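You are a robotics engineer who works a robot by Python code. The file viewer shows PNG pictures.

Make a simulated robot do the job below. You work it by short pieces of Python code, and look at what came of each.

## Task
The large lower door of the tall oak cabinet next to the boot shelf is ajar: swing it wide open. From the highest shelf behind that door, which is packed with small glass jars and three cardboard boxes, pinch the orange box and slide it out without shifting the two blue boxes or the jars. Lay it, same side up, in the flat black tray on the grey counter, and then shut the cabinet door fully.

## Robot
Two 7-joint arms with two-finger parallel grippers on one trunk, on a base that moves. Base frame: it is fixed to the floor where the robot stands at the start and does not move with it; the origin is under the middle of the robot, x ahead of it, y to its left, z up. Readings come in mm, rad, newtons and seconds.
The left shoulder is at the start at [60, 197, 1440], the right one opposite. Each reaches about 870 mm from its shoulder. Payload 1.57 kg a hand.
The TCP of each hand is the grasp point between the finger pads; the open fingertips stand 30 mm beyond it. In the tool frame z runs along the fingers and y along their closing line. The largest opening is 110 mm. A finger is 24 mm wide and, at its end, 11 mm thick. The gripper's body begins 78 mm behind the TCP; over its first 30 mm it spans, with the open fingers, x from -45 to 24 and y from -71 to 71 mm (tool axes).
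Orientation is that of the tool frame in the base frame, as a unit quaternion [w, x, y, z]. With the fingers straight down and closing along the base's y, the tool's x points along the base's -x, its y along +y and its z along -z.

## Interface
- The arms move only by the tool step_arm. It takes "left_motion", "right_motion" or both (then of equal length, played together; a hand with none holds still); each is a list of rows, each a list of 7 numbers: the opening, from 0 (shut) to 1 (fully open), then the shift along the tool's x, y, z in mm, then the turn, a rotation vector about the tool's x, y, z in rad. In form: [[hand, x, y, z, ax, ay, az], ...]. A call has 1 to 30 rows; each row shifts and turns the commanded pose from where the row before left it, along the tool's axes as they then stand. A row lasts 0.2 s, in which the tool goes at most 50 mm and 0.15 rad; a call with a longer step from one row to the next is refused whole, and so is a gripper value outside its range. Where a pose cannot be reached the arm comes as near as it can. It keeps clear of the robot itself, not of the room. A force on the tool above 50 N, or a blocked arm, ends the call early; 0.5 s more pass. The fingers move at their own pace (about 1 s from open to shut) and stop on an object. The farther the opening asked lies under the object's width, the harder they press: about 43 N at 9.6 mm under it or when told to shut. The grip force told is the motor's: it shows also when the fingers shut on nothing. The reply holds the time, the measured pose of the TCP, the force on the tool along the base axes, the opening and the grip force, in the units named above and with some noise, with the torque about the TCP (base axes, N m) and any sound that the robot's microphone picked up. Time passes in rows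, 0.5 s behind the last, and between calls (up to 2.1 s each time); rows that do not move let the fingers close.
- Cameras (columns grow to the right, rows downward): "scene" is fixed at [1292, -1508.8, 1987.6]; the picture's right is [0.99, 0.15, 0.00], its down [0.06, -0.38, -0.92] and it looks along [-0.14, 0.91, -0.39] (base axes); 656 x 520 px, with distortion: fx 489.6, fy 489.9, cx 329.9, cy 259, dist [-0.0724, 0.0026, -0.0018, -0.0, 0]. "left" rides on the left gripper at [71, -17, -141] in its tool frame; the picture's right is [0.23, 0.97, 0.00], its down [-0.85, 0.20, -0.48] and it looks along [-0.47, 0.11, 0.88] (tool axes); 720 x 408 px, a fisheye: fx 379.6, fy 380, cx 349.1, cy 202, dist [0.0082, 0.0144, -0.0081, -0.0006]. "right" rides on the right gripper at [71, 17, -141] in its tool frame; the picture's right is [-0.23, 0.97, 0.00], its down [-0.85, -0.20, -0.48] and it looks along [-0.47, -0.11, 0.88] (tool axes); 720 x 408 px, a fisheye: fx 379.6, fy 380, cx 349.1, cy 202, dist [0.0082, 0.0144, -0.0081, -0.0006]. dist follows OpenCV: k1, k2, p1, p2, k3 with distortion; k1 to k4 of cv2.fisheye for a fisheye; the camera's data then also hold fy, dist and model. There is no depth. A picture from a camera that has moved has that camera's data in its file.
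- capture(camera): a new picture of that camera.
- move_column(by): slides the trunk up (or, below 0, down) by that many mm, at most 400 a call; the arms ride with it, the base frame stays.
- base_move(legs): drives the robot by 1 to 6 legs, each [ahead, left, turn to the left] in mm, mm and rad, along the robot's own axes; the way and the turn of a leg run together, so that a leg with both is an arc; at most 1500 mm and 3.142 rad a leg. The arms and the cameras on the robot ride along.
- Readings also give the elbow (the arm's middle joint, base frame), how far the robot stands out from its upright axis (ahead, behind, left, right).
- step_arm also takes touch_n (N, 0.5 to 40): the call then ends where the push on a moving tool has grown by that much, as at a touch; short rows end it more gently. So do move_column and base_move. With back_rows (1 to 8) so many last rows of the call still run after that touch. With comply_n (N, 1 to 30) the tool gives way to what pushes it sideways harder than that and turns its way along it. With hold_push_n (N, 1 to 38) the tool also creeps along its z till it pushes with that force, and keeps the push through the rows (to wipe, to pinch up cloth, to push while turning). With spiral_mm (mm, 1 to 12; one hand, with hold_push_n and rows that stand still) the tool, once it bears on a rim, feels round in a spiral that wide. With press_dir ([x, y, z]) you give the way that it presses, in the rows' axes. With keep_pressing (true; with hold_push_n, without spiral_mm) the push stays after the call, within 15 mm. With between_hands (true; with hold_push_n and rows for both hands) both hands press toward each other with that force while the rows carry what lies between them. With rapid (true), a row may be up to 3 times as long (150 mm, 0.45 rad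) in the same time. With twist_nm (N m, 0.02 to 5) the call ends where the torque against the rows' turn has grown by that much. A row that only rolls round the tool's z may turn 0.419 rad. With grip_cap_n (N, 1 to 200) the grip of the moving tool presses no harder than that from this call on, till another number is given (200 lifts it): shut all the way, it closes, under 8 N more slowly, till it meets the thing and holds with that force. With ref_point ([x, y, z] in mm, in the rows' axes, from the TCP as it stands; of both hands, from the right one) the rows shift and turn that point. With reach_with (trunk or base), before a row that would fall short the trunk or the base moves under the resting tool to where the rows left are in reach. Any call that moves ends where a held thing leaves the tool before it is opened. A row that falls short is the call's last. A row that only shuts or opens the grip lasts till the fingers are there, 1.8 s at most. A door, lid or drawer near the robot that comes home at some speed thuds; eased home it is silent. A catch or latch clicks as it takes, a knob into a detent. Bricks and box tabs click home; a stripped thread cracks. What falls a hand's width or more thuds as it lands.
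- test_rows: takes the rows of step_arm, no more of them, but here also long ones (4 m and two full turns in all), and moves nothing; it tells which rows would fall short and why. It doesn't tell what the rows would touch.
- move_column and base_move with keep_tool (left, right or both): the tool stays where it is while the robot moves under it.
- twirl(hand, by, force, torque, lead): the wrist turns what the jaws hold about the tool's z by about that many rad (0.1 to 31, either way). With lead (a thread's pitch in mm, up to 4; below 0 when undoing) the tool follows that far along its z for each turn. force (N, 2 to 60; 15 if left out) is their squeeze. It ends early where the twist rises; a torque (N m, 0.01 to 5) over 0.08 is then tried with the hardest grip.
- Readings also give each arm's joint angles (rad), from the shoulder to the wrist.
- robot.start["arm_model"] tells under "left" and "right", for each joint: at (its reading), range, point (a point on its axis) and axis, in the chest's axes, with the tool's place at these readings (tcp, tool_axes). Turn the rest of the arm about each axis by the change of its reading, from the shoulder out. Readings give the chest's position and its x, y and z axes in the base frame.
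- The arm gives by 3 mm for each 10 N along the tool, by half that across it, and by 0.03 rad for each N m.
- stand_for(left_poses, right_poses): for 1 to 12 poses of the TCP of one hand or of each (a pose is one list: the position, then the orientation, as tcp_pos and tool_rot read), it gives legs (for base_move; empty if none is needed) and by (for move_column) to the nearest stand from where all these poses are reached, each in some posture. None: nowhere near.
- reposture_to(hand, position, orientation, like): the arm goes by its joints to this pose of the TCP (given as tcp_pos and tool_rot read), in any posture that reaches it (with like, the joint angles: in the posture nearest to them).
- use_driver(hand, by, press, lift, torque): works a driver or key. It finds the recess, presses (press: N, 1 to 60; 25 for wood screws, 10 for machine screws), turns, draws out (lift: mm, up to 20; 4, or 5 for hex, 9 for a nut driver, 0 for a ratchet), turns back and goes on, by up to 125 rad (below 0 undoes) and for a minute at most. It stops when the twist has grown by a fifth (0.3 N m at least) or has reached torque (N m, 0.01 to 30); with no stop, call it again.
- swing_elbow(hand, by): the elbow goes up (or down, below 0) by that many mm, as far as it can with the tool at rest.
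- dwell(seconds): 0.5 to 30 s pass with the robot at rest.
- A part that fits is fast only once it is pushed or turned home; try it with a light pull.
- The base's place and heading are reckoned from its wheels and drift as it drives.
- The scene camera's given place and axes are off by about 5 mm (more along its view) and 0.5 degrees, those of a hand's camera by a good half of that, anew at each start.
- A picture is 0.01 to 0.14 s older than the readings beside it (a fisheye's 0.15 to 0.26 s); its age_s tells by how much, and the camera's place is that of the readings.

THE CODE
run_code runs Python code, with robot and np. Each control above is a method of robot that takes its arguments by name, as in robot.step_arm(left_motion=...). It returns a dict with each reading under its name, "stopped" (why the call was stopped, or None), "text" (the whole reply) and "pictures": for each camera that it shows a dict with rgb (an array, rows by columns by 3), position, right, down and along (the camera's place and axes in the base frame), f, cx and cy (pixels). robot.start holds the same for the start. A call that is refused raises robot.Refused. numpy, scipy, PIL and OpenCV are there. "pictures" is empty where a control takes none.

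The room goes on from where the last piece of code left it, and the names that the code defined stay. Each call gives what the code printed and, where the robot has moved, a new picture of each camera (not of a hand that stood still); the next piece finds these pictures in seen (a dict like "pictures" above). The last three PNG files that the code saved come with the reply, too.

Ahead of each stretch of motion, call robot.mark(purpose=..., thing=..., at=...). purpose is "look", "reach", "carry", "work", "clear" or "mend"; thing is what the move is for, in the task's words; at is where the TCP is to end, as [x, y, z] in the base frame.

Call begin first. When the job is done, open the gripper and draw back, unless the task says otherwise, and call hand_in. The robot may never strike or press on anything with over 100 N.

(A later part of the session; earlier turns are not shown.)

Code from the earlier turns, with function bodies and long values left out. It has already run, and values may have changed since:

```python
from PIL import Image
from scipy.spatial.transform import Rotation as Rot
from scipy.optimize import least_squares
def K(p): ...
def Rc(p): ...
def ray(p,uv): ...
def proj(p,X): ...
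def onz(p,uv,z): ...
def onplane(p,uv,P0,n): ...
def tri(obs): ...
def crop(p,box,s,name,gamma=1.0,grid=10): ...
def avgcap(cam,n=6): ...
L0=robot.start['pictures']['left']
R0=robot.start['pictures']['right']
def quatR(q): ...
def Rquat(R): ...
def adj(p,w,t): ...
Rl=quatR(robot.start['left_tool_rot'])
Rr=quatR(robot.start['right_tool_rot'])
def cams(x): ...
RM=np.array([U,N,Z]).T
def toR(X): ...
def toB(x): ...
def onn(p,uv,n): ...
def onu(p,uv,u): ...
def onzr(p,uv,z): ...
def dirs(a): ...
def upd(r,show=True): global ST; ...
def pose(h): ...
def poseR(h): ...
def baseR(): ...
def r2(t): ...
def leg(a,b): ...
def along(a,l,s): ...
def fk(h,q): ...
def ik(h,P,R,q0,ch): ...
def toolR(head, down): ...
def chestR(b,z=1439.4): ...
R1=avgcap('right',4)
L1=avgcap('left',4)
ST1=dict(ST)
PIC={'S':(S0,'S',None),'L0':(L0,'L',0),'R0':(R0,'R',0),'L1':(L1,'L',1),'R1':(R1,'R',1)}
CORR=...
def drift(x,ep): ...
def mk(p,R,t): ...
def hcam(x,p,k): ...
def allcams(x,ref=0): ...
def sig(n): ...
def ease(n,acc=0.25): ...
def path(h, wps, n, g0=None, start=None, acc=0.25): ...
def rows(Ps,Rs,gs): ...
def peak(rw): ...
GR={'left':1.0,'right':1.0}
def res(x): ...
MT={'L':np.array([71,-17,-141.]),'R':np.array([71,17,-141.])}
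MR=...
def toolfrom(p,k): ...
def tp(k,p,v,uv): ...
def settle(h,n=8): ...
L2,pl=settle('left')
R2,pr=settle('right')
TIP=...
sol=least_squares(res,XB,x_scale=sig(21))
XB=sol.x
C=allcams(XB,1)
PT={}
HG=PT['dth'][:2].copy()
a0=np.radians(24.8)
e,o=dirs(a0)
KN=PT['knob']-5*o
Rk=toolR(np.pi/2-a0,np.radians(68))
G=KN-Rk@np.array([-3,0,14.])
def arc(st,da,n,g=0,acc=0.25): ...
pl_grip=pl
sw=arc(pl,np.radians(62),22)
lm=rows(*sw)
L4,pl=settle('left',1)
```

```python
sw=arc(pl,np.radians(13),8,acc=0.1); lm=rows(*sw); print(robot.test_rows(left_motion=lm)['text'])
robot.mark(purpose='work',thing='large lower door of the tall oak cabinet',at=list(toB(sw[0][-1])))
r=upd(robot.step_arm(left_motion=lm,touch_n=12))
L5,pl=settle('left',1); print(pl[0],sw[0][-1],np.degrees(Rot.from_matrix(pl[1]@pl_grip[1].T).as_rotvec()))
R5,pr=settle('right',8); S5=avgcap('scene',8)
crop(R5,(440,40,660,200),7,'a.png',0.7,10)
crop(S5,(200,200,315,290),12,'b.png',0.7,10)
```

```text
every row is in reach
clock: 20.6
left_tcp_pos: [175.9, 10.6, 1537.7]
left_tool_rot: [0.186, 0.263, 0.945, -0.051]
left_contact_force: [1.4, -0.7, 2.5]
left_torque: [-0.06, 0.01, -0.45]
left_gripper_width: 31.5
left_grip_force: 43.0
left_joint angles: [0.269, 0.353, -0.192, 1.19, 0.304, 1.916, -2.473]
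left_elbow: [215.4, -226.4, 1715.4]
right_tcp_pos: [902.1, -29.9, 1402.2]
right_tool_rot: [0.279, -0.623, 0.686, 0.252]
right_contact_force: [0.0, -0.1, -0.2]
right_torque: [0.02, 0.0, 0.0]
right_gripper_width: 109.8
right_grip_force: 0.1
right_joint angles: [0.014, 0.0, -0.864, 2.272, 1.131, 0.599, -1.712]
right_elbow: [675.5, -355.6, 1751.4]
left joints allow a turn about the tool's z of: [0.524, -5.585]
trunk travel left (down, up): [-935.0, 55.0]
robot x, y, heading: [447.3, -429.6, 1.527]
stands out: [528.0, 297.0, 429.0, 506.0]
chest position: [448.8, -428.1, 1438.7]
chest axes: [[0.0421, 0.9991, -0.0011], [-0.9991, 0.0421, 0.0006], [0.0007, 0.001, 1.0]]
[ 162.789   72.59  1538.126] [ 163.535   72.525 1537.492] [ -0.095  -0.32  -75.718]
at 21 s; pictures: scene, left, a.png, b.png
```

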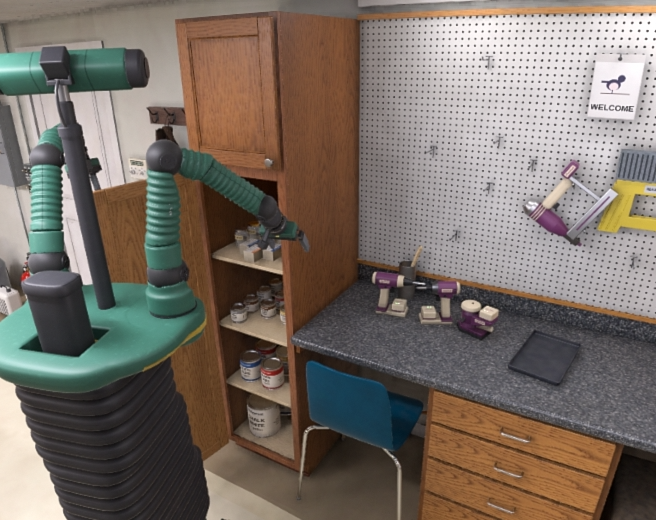

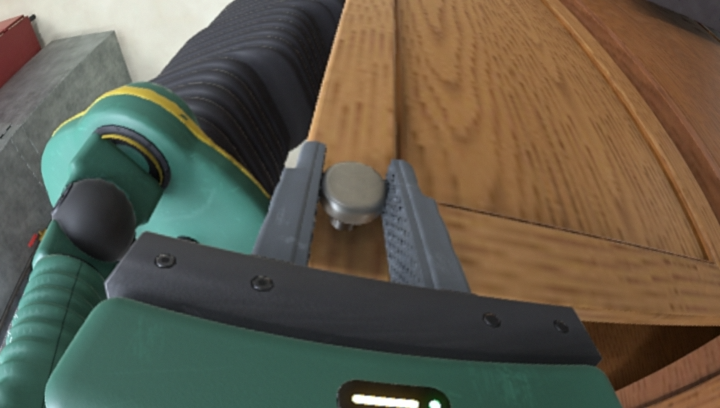

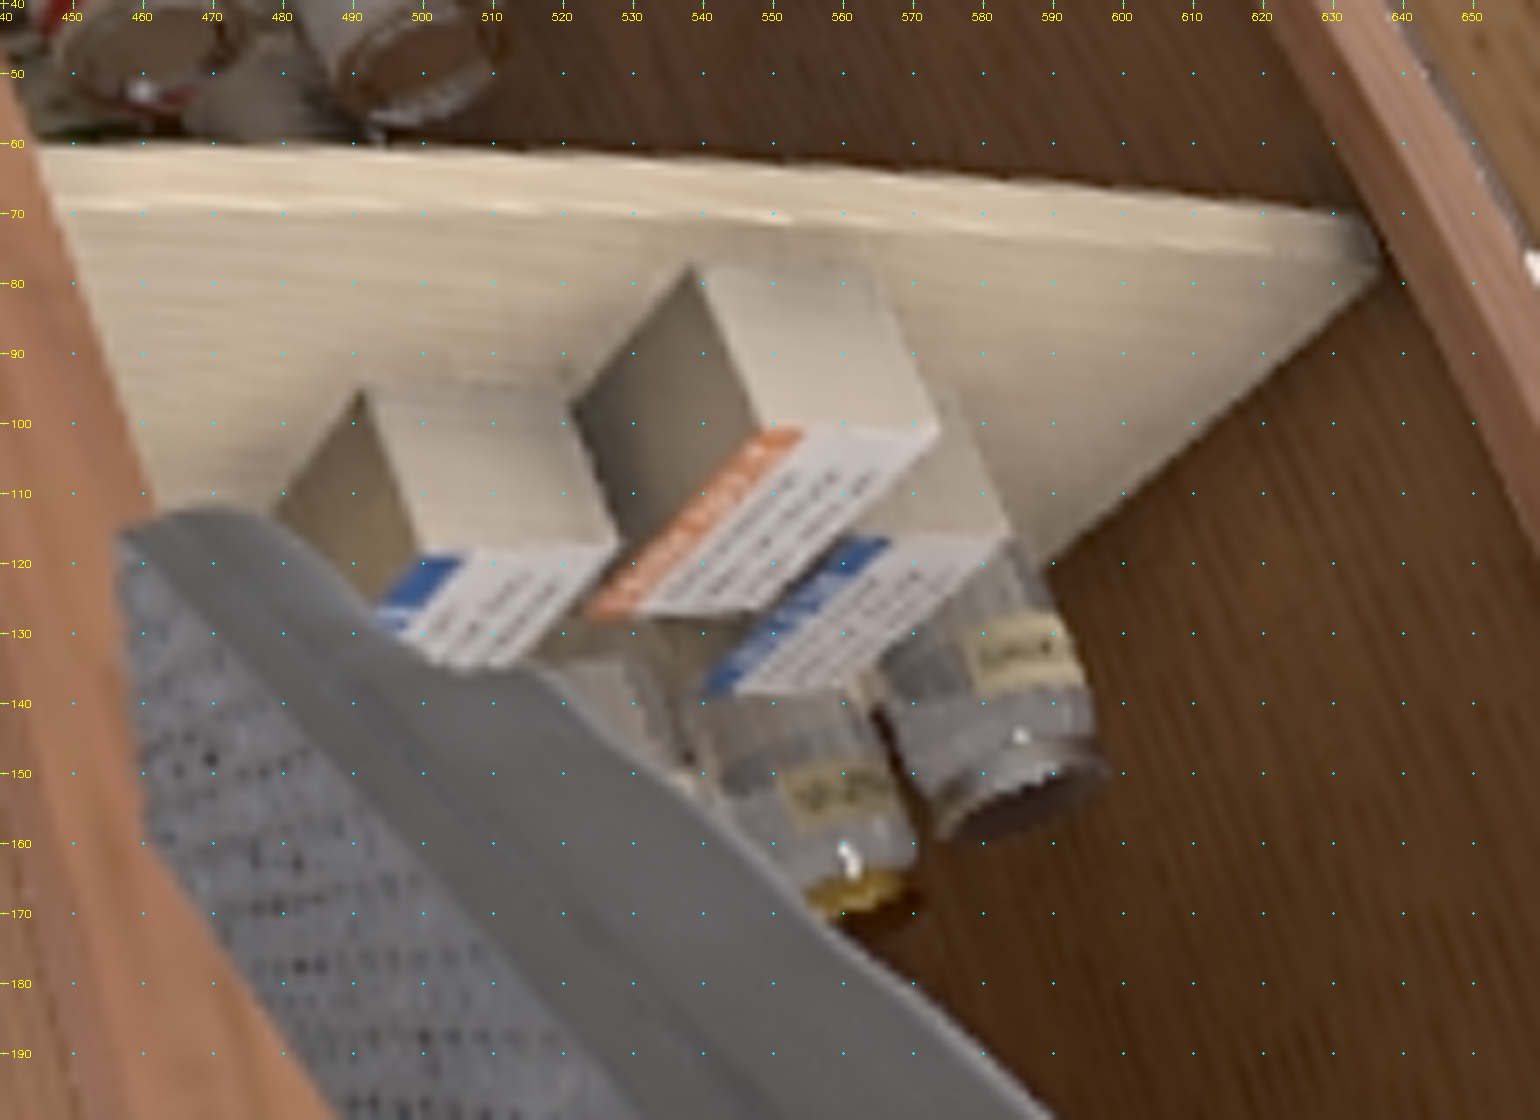

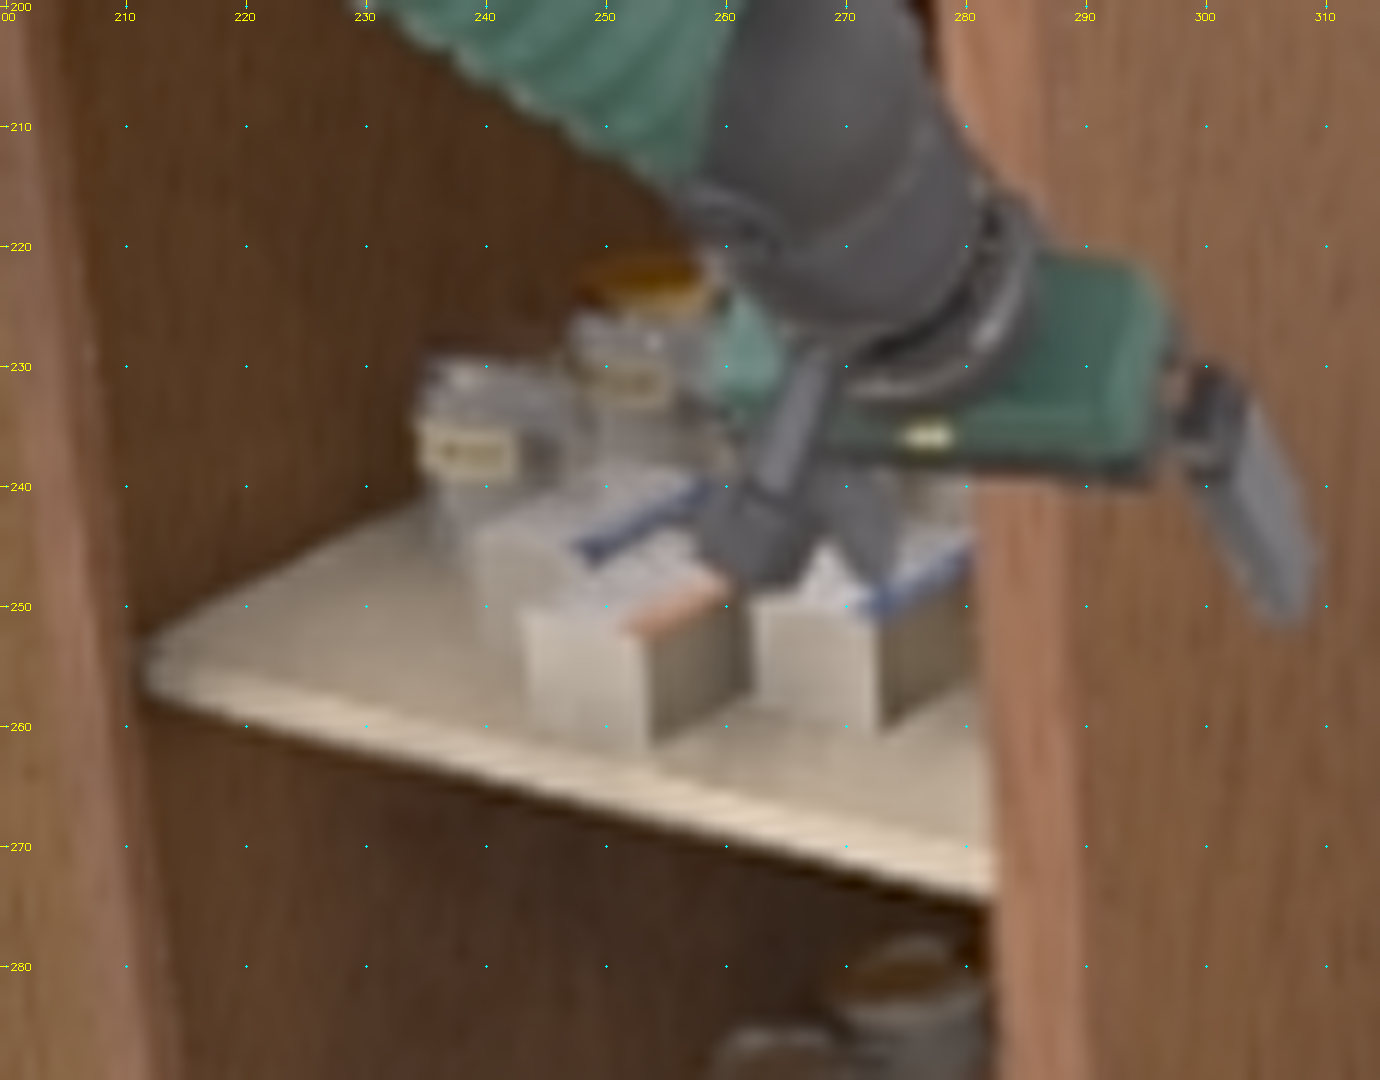

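```python
pl_open=pl
PIC['R5']=(R5,'R',1)
CORR.update(o_fbr=[('S',(254,262)),('R5',(538.5,77))],o_ftr=[('S',(253.2,252.3)),('R5',(548,100.8))],o_ftl=[('S',(243,250.3)),('R5',(573.5,101))],
 br_fbr=[('S',(273,260.8)),('R5',(491.5,94.5))],br_ftr=[('S',(272.5,251)),('R5',(499.5,119))],br_ftl=[('S',(262,249.2)),('R5',(528,117))],
 bl_ftl=[('S',(238.8,244)),('R5',(583.5,116.3))],sh=[('S',(211,254)),('R5',(637,76.5))])
P,R=toolfrom(R5,'R'); print(proj(C['S'],P+R@[0,-60.5,30]))
sol=least_squares(res,XB,x_scale=sig(21)); XB=sol.x; print(XB,sol.cost)
C=allcams(XB,1); PT={}
for n,o_ in CORR.items():
    X,er=tri([(C[k],uv) for k,uv in o_]); PT[n]=toR(X); print(n,toR(X).round(1),er)
zt=PT['o_ftr'][2]
for n,uv in dict(o_ftr=(548,100.8),o_ftl=(573.5,101),o_btr=(522.5,127.8),o_btl=(547,126.5),bl_ftr=(560.5,116),bl_ftl=(583.5,116.3),bl_btr=(539.5,139),br_ftl=(528,117),br_ftr=(499.5,119)).items(): print(n,onzr(C['R5'],uv,zt))
print('shelf edge',[onzr(C['R5'],uv,PT['o_fbr'][2]) for uv in [(450,69.5),(550,71),(620,75)]])
print('right jamb',[onn(C['R5'],uv,497) for uv in [(445,60),(461,110)]],onn(C['S'],(281,240),497),'left jamb',onn(C['S'],(209,240),493))
```

```text
[308.265 248.057]
[-0.007  0.016 -0.001 -1.867 -1.648 -1.571  0.004 -0.003 -0.001 -1.319
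 -2.636 -0.903 -0.002  0.005  0.001  1.348  0.422  6.882  8.864 -5.57
 -0.005] 22.761118069591706
dth [ 259.   474.  1553.8] [array([ 0.1, -0.2]), array([ 0. , -0.5]), array([-0.1, -0.8])]
pth [ 308.7  451.  1499.6] [array([ 0.2, -0.7]), array([ 0.7, -1.1]), array([-1.3, -0.6]), array([-0.7, -0.6])]
dbf [649.5 293.5 112.5] [array([-0. ,  0.3]), array([-0. , -0.2]), array([ 1.2, -0.1]), array([-1.4, -0.2])]
dbh [260.5 475.  107.7] [array([ 0. , -0.2]), array([-1.3, -0. ]), array([ 0.6, -0.1]), array([-0.3,  0.6])]
pbf [603.8 307.6 179.9] [array([-0.3,  0. ]), array([0.6, 1.7]), array([ 1.1, -1. ]), array([ 0.1, -1.1])]
t1 [1549.8  661.5  916.8] [array([-0.3,  0.4]), array([-0.3,  0.5])]
t2 [1594.9  954.5  924.5] [array([ 0.1, -0.1]), array([ 0.1, -0.1])]
t3 [1772.9  923.6  927.4] [array([-0.,  0.]), array([-0.,  0.])]
t4 [1729.7  633.9  920.4] [array([ 0.1, -0.2]), array([ 0.1, -0.2])]
knob [ 619.8  279.3 1526. ] [array([-0.3,  0.3]), array([-0.3,  0.4]), array([-0.5,  1.6])]
sand [1349.9  868.2 1029.2] [array([ 0.1, -0.1]), array([ 0.1, -0.2])]
cf [1299.3  440.4  -58.7] [array([0.7, 0.1]), array([-0. , -0.8])]
dtf [ 655.3  291.4 1556.7] [array([-0.3,  0.4]), array([-0.8,  2.8])]
o_fbr [ 479.8  554.7 1157.4] [array([0., 0.]), array([0.1, 0. ])]
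o_ftr [ 474.3  561.8 1198.2] [array([0.1, 0.2]), array([0.4, 0.3])]
o_ftl [ 415.   564.9 1195.9] [array([0., 0.]), array([0. , 0.1])]
br_fbr [ 546.4  602.9 1158.5] [array([ 0.2, -0.1]), array([ 0.4, -0.3])]
br_ftr [ 561.9  583.8 1214.2] [array([ 0.2, -0.2]), array([ 0.4, -0.6])]
br_ftl [ 459.   642.1 1181.5] [array([0.1, 0.1]), array([0.2, 0.1])]
bl_ftl [ 349.4  615.9 1196.3] [array([-0. , -0.1]), array([-0.1, -0.2])]
sh [ 265.7  520.2 1167. ] [array([-0. , -0.1]), array([-0.2, -0.3])]
o_ftr [ 475.769  560.846 1198.244]
o_ftl [ 419.511  560.928 1198.244]
o_btr [ 474.105  649.555 1198.244]
o_btl [ 418.228  648.744 1198.244]
bl_ftr [ 412.683  610.737 1198.244]
bl_ftl [ 352.483  613.201 1198.244]
bl_btr [ 402.057  700.303 1198.244]
br_ftl [ 485.277  611.346 1198.244]
br_ftr [ 540.8    614.554 1198.244]
shelf edge [array([ 644.207,  538.865, 1157.425]), array([ 467.211,  537.409, 1157.425]), array([ 296.076,  534.231, 1157.425])]
right jamb [array([ 671.061,  497.   , 1174.096]), array([ 672.884,  497.   , 1248.364])] [ 672.311  497.    1311.73 ] left jamb [ 291.051  493.    1246.488]
at 21 s; pictures: none, as the robot has not moved
```

```python
Rg=toolR(np.pi/2,np.radians(42))
preb=np.array([458,445,1275.])
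rm=rows(*path('right',[(np.array([620,345,1350.]),toolR(np.radians(96),np.radians(44)),0.85),(preb,Rg,0.74)],16,start=pr))
up=pl[0]-pl[1][:,2]*110
lm=[[0.55,0,0,0,0,0,0]]*4+rows(*path('left',[(up,pl[1],0.55)],7,g0=0.55,start=pl))+[[0.55,0,0,0,0,0,0]]*5
t=robot.test_rows(left_motion=lm,right_motion=rm); print(peak(rm),peak(lm),t['text'])
if 'fall short' in t['text']:
    up=np.array([185,75,1645.])
    lm=[[0.55,0,0,0,0,0,0]]*4+rows(*path('left',[(pl[0]+[-6,0,45],toolR(np.radians(0),np.radians(68)),0.55),(up,toolR(np.radians(35),np.radians(55)),0.55)],12,g0=0.55,start=pl))
    t=robot.test_rows(left_motion=lm,right_motion=rm); print(peak(rm),peak(lm),t['text'])
```

```text
(np.float64(38.0), np.float64(0.025)) (np.float64(20.9), np.float64(0.0)) left hand would fall short: row 7, 8, 9, 10, 11 (row 7: joint 6 at its end (1 is at the shoulder); short by 15.0 mm and 0.0 rad; no clear posture reaches the last pose from here; it does with the base 141.0 mm ahead and 141.0 to the left; it does with the tool turned by [0.489, 0.14, 0.14] rad about the base axes; with reach_with the robot looks for a place from which the rows are in reach)
right hand would fall short: row 12, 13, 14, 15, 16 (row 12: the arm would meet the robot's body; short by 32.0 mm and 0.017 rad; another posture of the arm reaches the last pose; with reach_with the robot looks for a place from which the rows are in reach)
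(np.float64(38.0), np.float64(0.025)) (np.float64(19.7), np.float64(0.092)) right hand would fall short: row 12, 13, 14, 15, 16 (row 12: the arm would meet the robot's body; short by 32.0 mm and 0.017 rad; another posture of the arm reaches the last pose; with reach_with the robot looks for a place from which the rows are in reach)
at 21 s; pictures: scene
```

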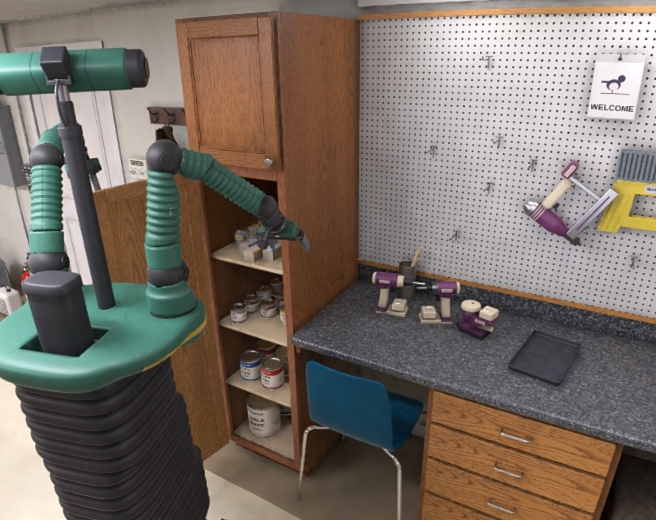

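```python
for dmid,dend in [(60,42),(70,42),(60,50),(70,50),(65,58)]:
    Rg=toolR(np.pi/2,np.radians(dend)); Gb=np.array([452,570,1200.]); preb=Gb-Rg[:,2]*130
    p1=path('right',[(np.array([620,385,1345.]),toolR(np.radians(98),np.radians(dmid)),0.85),(preb,Rg,0.74)],16,start=pr)
    rm=rows(*p1); r2_=rows(*path('right',[(Gb,Rg,0.74)],6,g0=.74,start=(preb,Rg)))
    t=robot.test_rows(right_motion=rm+r2_); print(dmid,dend,preb,peak(rm),t['text'])
```

```text
60 42 [ 452.     473.391 1286.987] (np.float64(38.1), np.float64(0.066)) every row is in reach
70 42 [ 452.     473.391 1286.987] (np.float64(38.1), np.float64(0.097)) every row is in reach
60 50 [ 452.     486.438 1299.586] (np.float64(38.4), np.float64(0.042)) every row is in reach
70 50 [ 452.     486.438 1299.586] (np.float64(38.4), np.float64(0.071)) every row is in reach
65 58 [ 452.     501.11  1310.246] (np.float64(39.0), np.float64(0.054)) right hand would fall short: row 21, 22 (row 21: the arm is stretched; short by 12.0 mm and 0.0 rad; no clear posture reaches the last pose from here; it does with the base 100.0 mm ahead and 0.0 to the left; it does with the tool turned by [0.454, 0.157, 0.192] rad about the base axes; with reach_with the robot looks for a place from which the rows are in reach)
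at 21 s; pictures: scene
```

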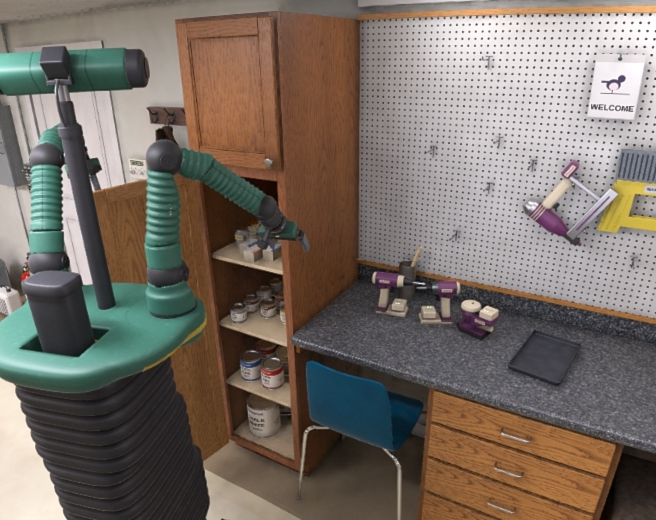

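```python
Rg=toolR(np.pi/2,np.radians(44)); Gb=np.array([452,560,1200.]); preb=Gb-Rg[:,2]*115
rm=rows(*path('right',[(np.array([620,380,1345.]),toolR(np.radians(98),np.radians(60)),0.85),(preb,Rg,0.74)],16,start=pr))
up=np.array([185,75,1650.])
lm=[[0.55,0,0,0,0,0,0]]*4+rows(*path('left',[(pl[0]+[-12,0,58],toolR(np.radians(0),np.radians(68)),0.55),(up,toolR(np.radians(35),np.radians(55)),0.55)],12,g0=0.55,start=pl))
t=robot.test_rows(left_motion=lm,right_motion=rm); print(peak(rm),peak(lm),t['text'])
if 'fall short' not in t['text']:
    robot.mark(purpose='reach',thing='orange box',at=list(toB(preb)))
    r=upd(robot.step_arm(left_motion=lm,right_motion=rm)); GR.update(left=0.55,right=0.74)
    R6,pr=settle('right',8); L6,pl=settle('left',1); S6=avgcap('scene',6); print(pr[0],pl[0])
    crop(R6,(200,60,500,300),5,'a.png',0.8,10)
```

```text
(np.float64(38.6), np.float64(0.058)) (np.float64(26.1), np.float64(0.092)) left hand would fall short: row 8 (row 8: joint 6 at its end (1 is at the shoulder); short by 12.0 mm and 0.07 rad; another posture of the arm reaches the last pose; with reach_with the robot looks for a place from which the rows are in reach)
at 21 s; pictures: scene
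```

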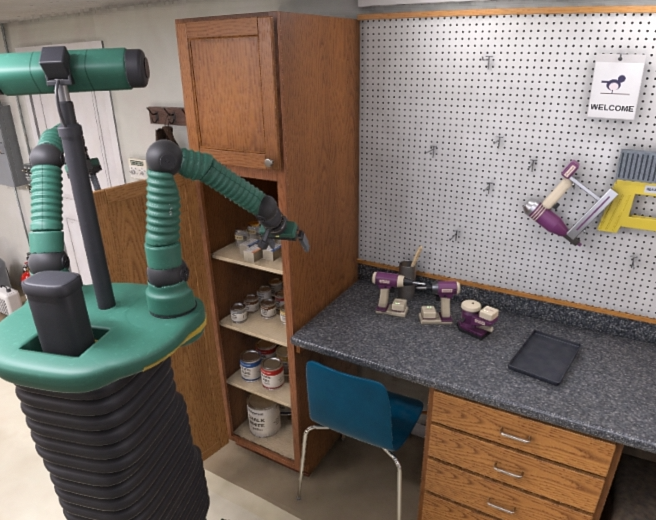

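```python
lm=[[0.52,0,0,0,0,0,0]]*4+rows(*path('left',[(pl[0]+[-7,0,45],toolR(np.radians(1),np.radians(70)),0.52),(up,toolR(np.radians(35),np.radians(55)),0.52)],12,g0=0.52,start=pl))
t=robot.test_rows(left_motion=lm,right_motion=rm); print(peak(rm),peak(lm),t['text'])
if 'fall short' not in t['text']:
    robot.mark(purpose='reach',thing='orange box',at=list(toB(preb)))
    r=upd(robot.step_arm(left_motion=lm,right_motion=rm)); GR.update(left=0.52,right=0.74)
    R6,pr=settle('right',8); L6,pl=settle('left',1); S6=avgcap('scene',6); print(pr[0],pl[0])
    crop(R6,(200,60,500,300),5,'a.png',0.8,10)
```

```text
(np.float64(38.6), np.float64(0.058)) (np.float64(18.4), np.float64(0.094)) every row is in reach
clock: 27.1
left_tcp_pos: [197.8, 4.1, 1649.8]
left_tool_rot: [0.297, -0.122, 0.946, 0.041]
left_contact_force: [0.0, 0.6, -0.5]
left_torque: [-0.01, -0.01, 0.02]
left_gripper_width: 57.5
left_grip_force: 0.0
left_joint angles: [0.787, 0.166, 0.272, 1.159, 0.585, 1.901, -1.614]
left_elbow: [205.0, -293.7, 1740.8]
right_tcp_pos: [589.7, 284.1, 1276.3]
right_tool_rot: [0.321, -0.523, 0.758, 0.221]
right_contact_force: [-0.5, 0.6, -0.1]
right_torque: [0.03, -0.03, -0.03]
right_gripper_width: 81.2
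right_grip_force: 0.1
right_joint angles: [-0.553, 0.869, -0.421, 1.459, -0.679, 0.265, 1.307]
right_elbow: [533.7, -145.6, 1615.3]
left joints allow a turn about the tool's z of: [1.396, -4.538]
right joints allow a turn about the tool's z of: [0.0, -4.712]
trunk travel left (down, up): [-935.0, 55.0]
robot x, y, heading: [447.3, -429.6, 1.527]
stands out: [763.0, 296.0, 461.0, 288.0]
chest position: [446.3, -427.3, 1438.1]
chest axes: [[0.0421, 0.9991, -0.0022], [-0.9991, 0.0421, -0.0011], [-0.001, 0.0022, 1.0]]
[ 451.321  474.997 1276.593] [ 185.415   74.411 1649.701]
at 27 s; pictures: scene, right, left, a.png
```

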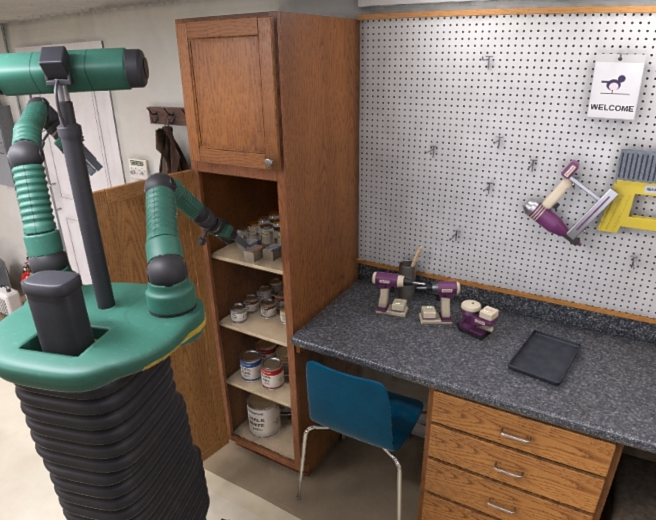

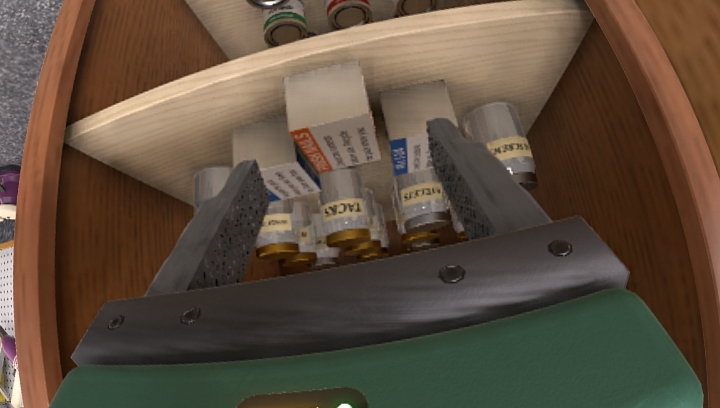

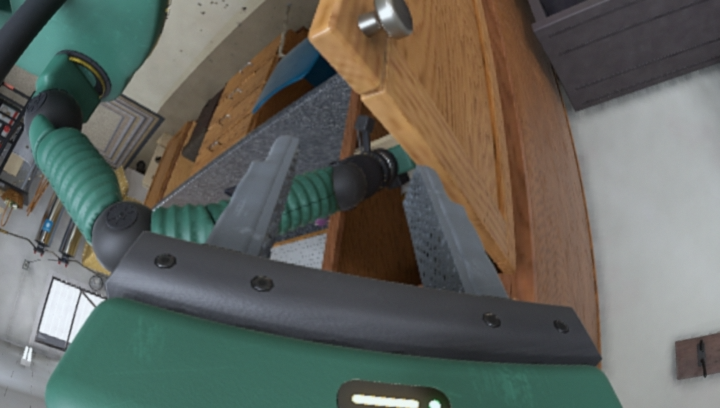

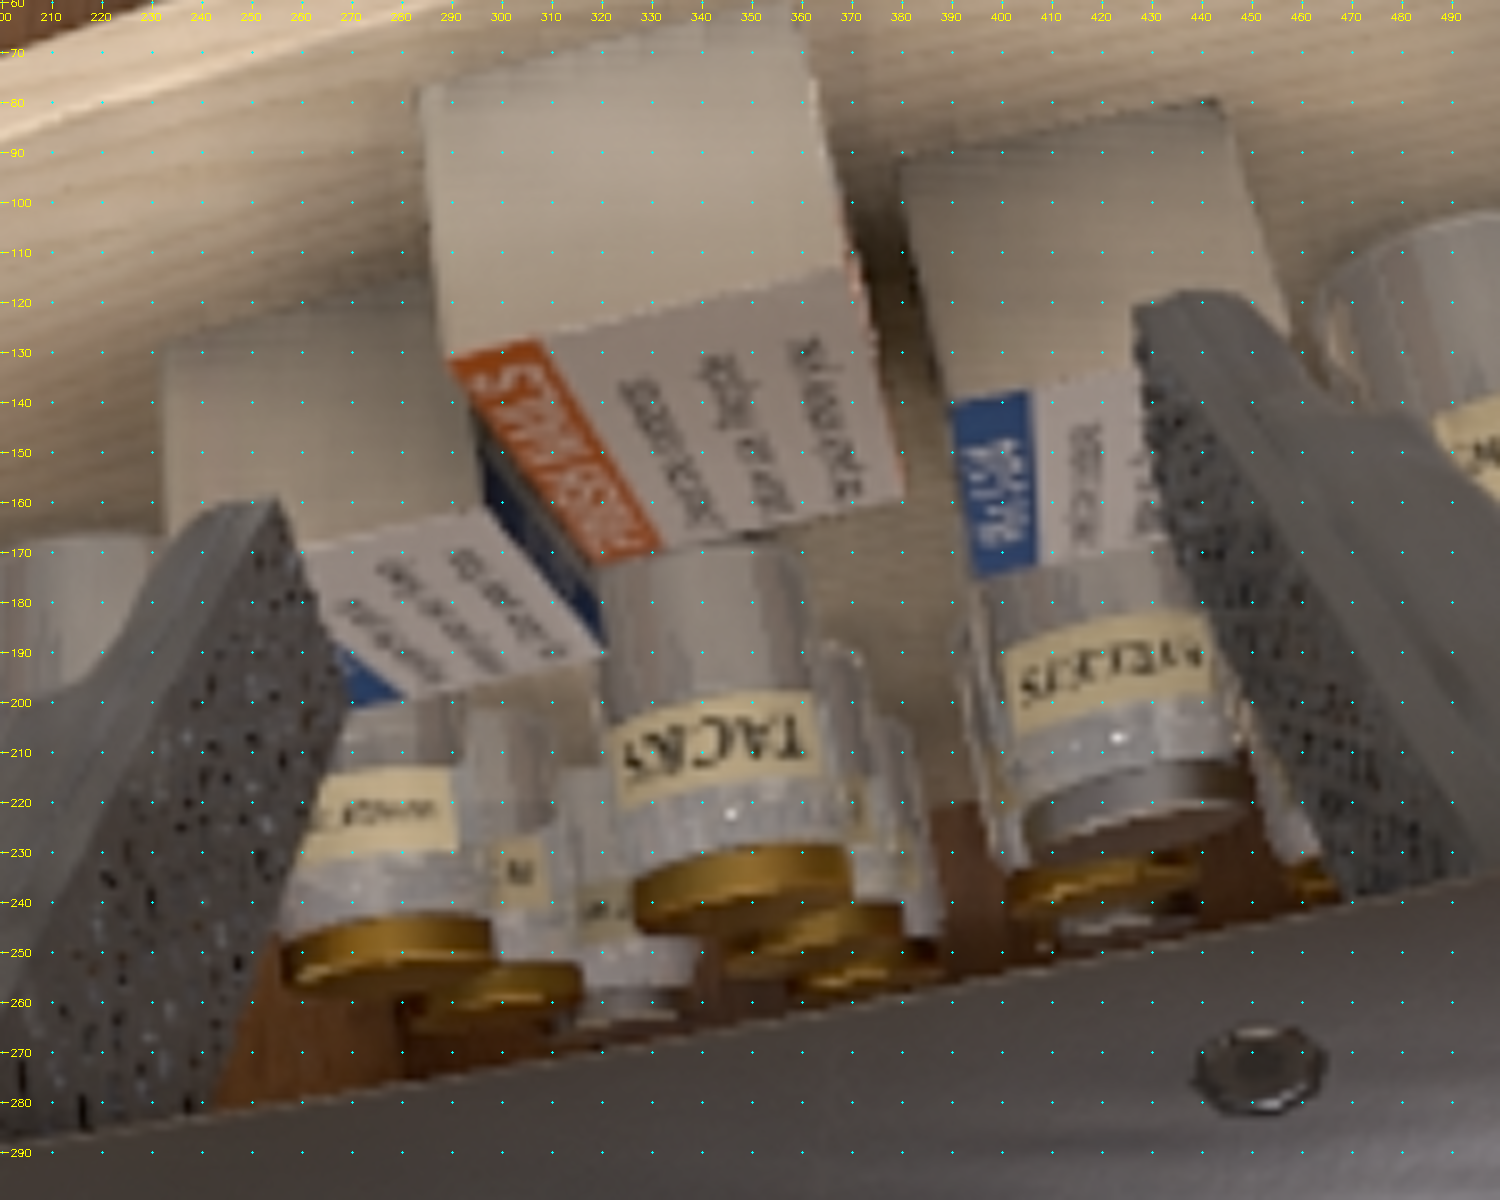

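```python
PIC['R6']=(R6,'R',1)
CORR['o_fbr'].append(('R6',(283.7,77.5)));CORR['o_ftr'].append(('R6',(288.7,131.5)));CORR['o_ftl'].append(('R6',(369.5,112.5)))
CORR['br_fbr'].append(('R6',(232.5,129.5)));CORR['br_ftl'].append(('R6',(295.5,160.5)));CORR['sh'].append(('R6',(592,17)))
CORR['o_btr']=[('R5',(522.5,127.8)),('R6',(318,173))];CORR['o_btl']=[('R5',(547,126.5)),('R6',(381,159.5))]
CORR['bl_ftr']=[('R5',(560.5,116)),('R6',(389.3,139.8))];CORR['bl_btr']=[('R5',(539.5,139)),('R6',(394.3,175.3))]
TIP+=[tp('R',R6,[12,40.6,30],(426,120.5)),tp('R',R6,[12,-40.6,30],(255,159))]
sol=least_squares(res,XB,x_scale=sig(21),loss='soft_l1'); XB=sol.x; print(XB,sol.cost)
C=allcams(XB,1); PT={}
for n,o_ in CORR.items():
    X,er=tri([(C[k],uv) for k,uv in o_]); PT[n]=toR(X); print(n,toR(X).round(1),er)
for k,p,X,uv in TIP[6:]: print(k,proj(p,X)-uv,proj(hcam(XB,p,k),X)-uv)
print('raw',[toR(tri([(PIC[k][0],uv) for k,uv in CORR[n] if k!='S'])[0]).round(1) for n in ('o_fbr','o_ftr','o_ftl','br_ftl','bl_ftr')])
print('shelf edge',[onzr(C['R6'],uv,PT['o_fbr'][2]).round(1) for uv in [(200,86.5),(270,64)]])
print(pr)
```

```text
[-0.007  0.015 -0.001 -1.145 -2.099 -1.036  0.005 -0.003 -0.    -1.276
 -2.745 -0.653 -0.002  0.006 -0.     1.143  0.335  7.442  9.139 -5.531
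 -0.004] 23.665707618808067
dth [ 259.4  474.  1553.7] [array([ 0.1, -0.2]), array([-0. , -0.6]), array([-0.2, -0.5])]
pth [ 308.8  451.1 1499.3] [array([ 0.1, -0.6]), array([ 0.9, -1.3]), array([-1.1, -0.2]), array([-0.8, -0.6])]
dbf [649.5 293.4 111.2] [array([-0.1,  0.4]), array([-0.1, -0. ]), array([ 1.3, -0. ]), array([-1.3, -0.1])]
dbh [260.2 474.8 106.4] [array([-0.1, -0.1]), array([-1.3,  0.1]), array([ 0.6, -0.2]), array([-0.3,  0.8])]
pbf [603.7 307.4 178.6] [array([-0.4,  0.1]), array([0.6, 1.9]), array([ 1.1, -1. ]), array([ 0.2, -1. ])]
t1 [1550.6  664.1  914.6] [array([-0.3,  0.4]), array([-0.3,  0.4])]
t2 [1595.9  958.3  921.8] [array([ 0.1, -0.1]), array([ 0.1, -0.1])]
t3 [1774.4  927.8  924.6] [array([-0.,  0.]), array([-0.,  0.])]
t4 [1730.9  636.9  918.1] [array([ 0.2, -0.3]), array([ 0.2, -0.2])]
knob [ 619.7  279.4 1525.7] [array([-0.4,  0.4]), array([-0.6,  0.5]), array([-0.4,  1.8])]
sand [1350.2  871.3 1027.1] [array([ 0.1, -0.1]), array([ 0.1, -0.1])]
cf [1303.   442.9  -68.7] [array([0.8, 0.1]), array([-0. , -0.8])]
dtf [ 655.3  291.6 1556.6] [array([-0.3,  0.5]), array([-0.9,  3. ])]
o_fbr [ 488.   545.9 1162.5] [array([ 0.1, -0. ]), array([ 0.2, -0.2]), array([0.1, 0.1])]
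o_ftr [ 488.6  546.1 1206.4] [array([0.2, 0.2]), array([ 0.7, -0. ]), array([0.3, 0.7])]
o_ftl [ 434.7  545.2 1206.3] [array([0.3, 0. ]), array([ 0.8, -0.3]), array([0.5, 0.3])]
br_fbr [ 551.2  597.  1161.8] [array([ 0.1, -0.2]), array([ 0.2, -0.1]), array([-0.1, -0.7])]
br_ftr [ 562.3  583.5 1213.9] [array([ 0.1, -0.1]), array([ 0.2, -0.3])]
br_ftl [ 498.3  594.5 1206. ] [array([ 0.2, -0. ]), array([ 0.4, -0.4]), array([0.1, 0.3])]
bl_ftl [ 353.7  611.8 1197.9] [array([0., 0.]), array([0. , 0.1])]
sh [ 262.9  523.9 1166.2] [array([-0. , -0.4]), array([-0.5,  1.3]), array([-0.4, -5.6])]
o_btr [ 488.9  630.7 1206.3] [array([-0.1, -0.3]), array([0.2, 0.6])]
o_btl [ 434.   631.  1205.8] [array([-0. , -0.2]), array([0.1, 0.4])]
bl_ftr [ 424.7  598.4 1203.9] [array([-0., -0.]), array([0. , 0.1])]
bl_btr [ 424.6  673.4 1208.5] [array([-0.1, -0.6]), array([0.4, 1. ])]
R [-0.71   4.408] [-0.861 -0.319]
R [0.758 4.526] [0.725 1.774]
R [8.542 1.722] [-0.235 -0.966]
R [9.202 2.106] [1.227 0.999]
R [0.275 4.548] [-1.079 -0.028]
R [8.181 2.213] [ 0.224 -0.789]
raw [array([ 490.7,  542.5, 1160.6]), array([ 491.5,  543.5, 1204.3]), array([ 436.4,  544.2, 1203.8]), array([ 501.4,  592.1, 1204.5]), array([ 426.3,  596.6, 1202. ])]
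shelf edge [array([ 544.8,  528. , 1162.5]), array([ 491.7,  527.1, 1162.5])]
(array([ 451.321,  474.997, 1276.593]), array([[ 0.   , -1.   , -0.   ],
       [-0.698, -0.   ,  0.716],
       [-0.716, -0.   , -0.698]]))
at 27 s; pictures: none, as the robot has not moved
```

```python
Gb=np.array([462.3,555,1202.5])
rm=rows(*path('right',[(Gb-Rg[:,2]*50,Rg,0.72),(Gb,Rg,0.72)],8,start=pr,acc=0.35))
t=robot.test_rows(right_motion=rm); print(peak(rm),t['text'])
if 'fall short' not in t['text']:
    robot.mark(purpose='reach',thing='orange box',at=list(toB(Gb)))
    r=upd(robot.step_arm(right_motion=rm)); GR.update(right=0.72)
    R7,pr=settle('right',6); print(pr[0])
    c7=hcam(XB,R7,'R'); print({n:proj(c7,toB(PT[n])).round(1) for n in ('o_fbr','o_ftr','o_ftl','br_fbr','br_ftl','bl_ftr')})
    crop(R7,(180,40,520,300),4,'a.png',0.8,20)
```

```text
(np.float64(21.0), np.float64(0.002)) every row is in reach
clock: 29.2
left_tcp_pos: [197.7, 4.5, 1650.7]
left_tool_rot: [0.297, -0.123, 0.946, 0.041]
left_contact_force: [-0.4, 0.5, -0.1]
left_torque: [-0.04, -0.06, 0.01]
left_gripper_width: 57.5
left_grip_force: 0.0
left_joint angles: [0.789, 0.164, 0.271, 1.161, 0.585, 1.901, -1.616]
left_elbow: [205.0, -293.7, 1740.8]
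right_tcp_pos: [630.8, 356.5, 1204.5]
right_tool_rot: [0.323, -0.522, 0.758, 0.221]
right_contact_force: [-0.5, -0.5, 0.4]
right_torque: [-0.02, 0.06, 0.01]
right_gripper_width: 81.2
right_grip_force: 0.0
right_joint angles: [-0.307, 1.196, -0.264, 1.007, -0.63, 0.323, 1.157]
right_elbow: [579.3, -87.1, 1520.1]
right joints allow a turn about the tool's z of: [2.094, -4.363]
trunk travel left (down, up): [-935.0, 55.0]
robot x, y, heading: [447.3, -429.5, 1.527]
stands out: [838.0, 296.0, 462.0, 280.0]
chest position: [446.4, -426.9, 1438.1]
chest axes: [[0.0421, 0.9991, -0.0025], [-0.9991, 0.0421, -0.0011], [-0.001, 0.0025, 1.0]]
[ 463.749  557.203 1203.772]
{'o_fbr': array([267.6, 103.8]), 'o_ftr': array([276.1, 203.3]), 'o_ftl': array([416.9, 173.1]), 'br_fbr': array([198.5, 173. ]), 'br_ftl': array([290.2, 229.5]), 'bl_ftr': array([433.6, 198.5])}
at 29 s; pictures: scene, right, a.png
```

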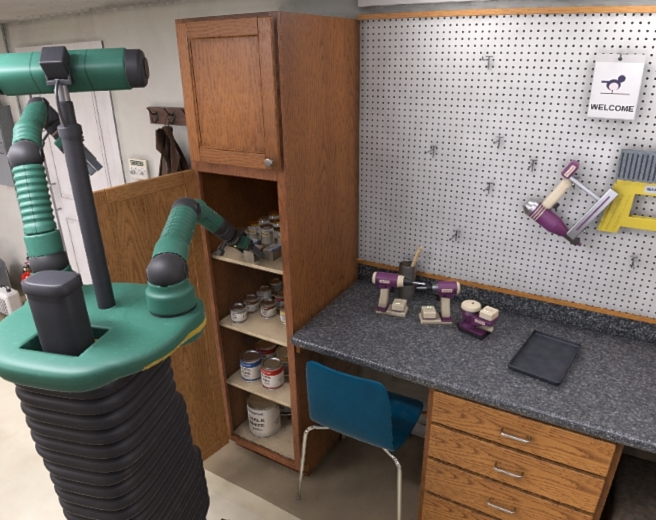

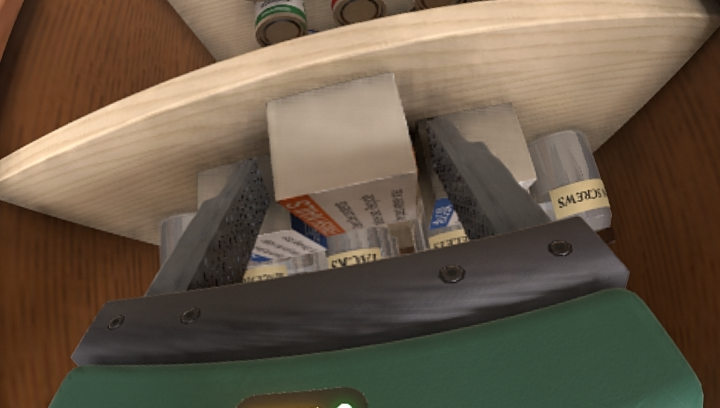

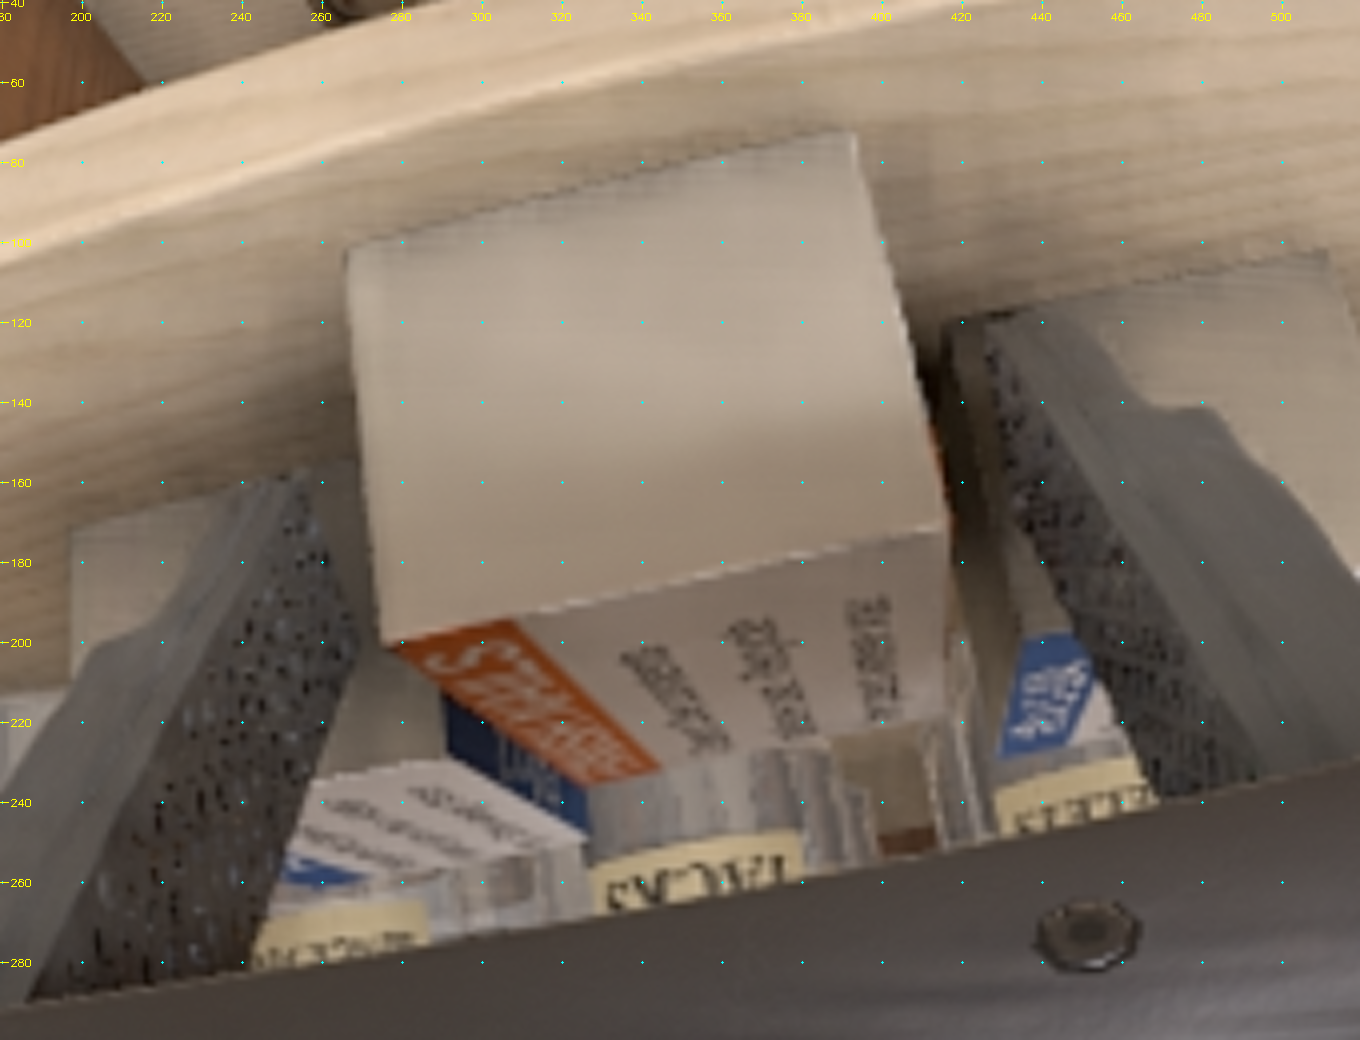

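```python
robot.mark(purpose='reach',thing='orange box',at=list(toB(Gb)))
r=upd(robot.step_arm(right_motion=[[0.6,0,1.3,0,0,0,0],[0,0,0,0,0,0,0],[0,0,0,0,0,0,0]],grip_cap_n=24)); GR.update(right=0)
R8,pr=settle('right',4); print(pr[0]); pr_grasp=pr
out=np.array([pr[0][0],440,pr[0][2]+12])
p1=path('right',[(pr[0]+[0,-25,3],pr[1],0),(pr[0]+[0,-60,6],pr[1],0),(out,pr[1],0)],12,start=pr,acc=0.35)
rm=rows(*p1); print(peak(rm),robot.test_rows(right_motion=rm)['text'])
```

```text
clock: 31.1
left_tcp_pos: [197.9, 4.7, 1650.6]
left_tool_rot: [0.297, -0.123, 0.946, 0.041]
left_contact_force: [-0.2, 0.1, 0.4]
left_mean force: [-0.16, -0.2, -0.1]
left_torque: [0.03, 0.0, 0.0]
left_gripper_width: 57.5
left_grip_force: 0.0
left_joint angles: [0.789, 0.164, 0.271, 1.159, 0.585, 1.901, -1.616]
left_elbow: [205.0, -293.7, 1740.8]
right_tcp_pos: [629.3, 358.5, 1204.5]
right_tool_rot: [0.324, -0.523, 0.757, 0.222]
right_contact_force: [0.2, -0.4, -0.1]
right_mean force: [-0.57, -0.09, 0.3]
right_torque: [0.05, 0.02, 0.02]
right_gripper_width: 55.0
right_grip_force: 21.1
right_joint angles: [-0.309, 1.201, -0.264, 0.998, -0.63, 0.326, 1.157]
right_elbow: [577.1, -90.1, 1519.1]
right joints allow a turn about the tool's z of: [2.094, -4.363]
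trunk travel left (down, up): [-935.0, 55.0]
robot x, y, heading: [447.3, -429.6, 1.527]
stands out: [835.0, 296.0, 461.0, 280.0]
chest position: [447.2, -425.8, 1438.5]
chest axes: [[0.0421, 0.9991, -0.0026], [-0.9991, 0.0421, -0.0011], [-0.001, 0.0027, 1.0]]
[ 462.152  557.902 1204.643]
(np.float64(15.2), np.float64(0.0)) every row is in reach
at 31 s; pictures: scene, right
```

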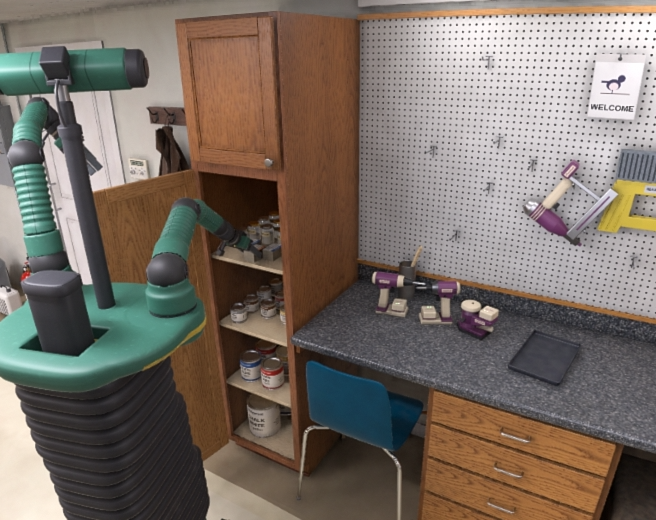

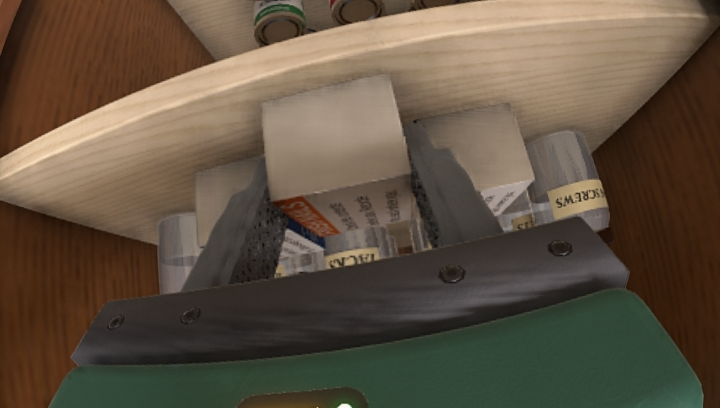

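```python
mid=pr[0]+[0,-52,5]
rm=rows(*path('right',[(mid,pr[1],0)],7,start=pr,acc=0.35))
robot.mark(purpose='carry',thing='orange box',at=list(toB(mid)))
r=upd(robot.step_arm(right_motion=rm))
R9,pr=settle('right',4); print(pr[0])
Image.fromarray(np.hstack([R8['rgb'][50:280,220:480],R9['rgb'][50:280,220:480]]).astype(np.uint8)).resize((1560,690),Image.BICUBIC).save('a.png')
```

```text
clock: 32.8
left_tcp_pos: [198.8, 5.2, 1649.7]
left_tool_rot: [0.297, -0.123, 0.946, 0.041]
left_contact_force: [-0.2, 0.0, -0.2]
left_torque: [0.02, -0.01, 0.0]
left_gripper_width: 57.5
left_grip_force: 0.1
left_joint angles: [0.787, 0.166, 0.272, 1.155, 0.586, 1.902, -1.614]
left_elbow: [201.9, -293.3, 1739.9]
right_tcp_pos: [610.8, 309.1, 1207.3]
right_tool_rot: [0.323, -0.523, 0.758, 0.22]
right_contact_force: [0.6, 0.0, -2.8]
right_torque: [-0.09, 0.05, -0.04]
right_gripper_width: 55.0
right_grip_force: 20.3
right_joint angles: [-0.49, 1.072, -0.426, 1.319, -0.719, 0.197, 1.389]
right_elbow: [537.0, -115.3, 1561.3]
right joints allow a turn about the tool's z of: [0.0, -4.712]
trunk travel left (down, up): [-935.0, 55.0]
robot x, y, heading: [447.3, -429.6, 1.527]
stands out: [785.0, 296.0, 461.0, 286.0]
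chest position: [446.4, -426.3, 1437.8]
chest axes: [[0.0421, 0.9991, -0.003], [-0.9991, 0.0421, -0.0011], [-0.001, 0.003, 1.0]]
[ 461.304  505.629 1209.806]
at 33 s; pictures: scene, right, a.png
```

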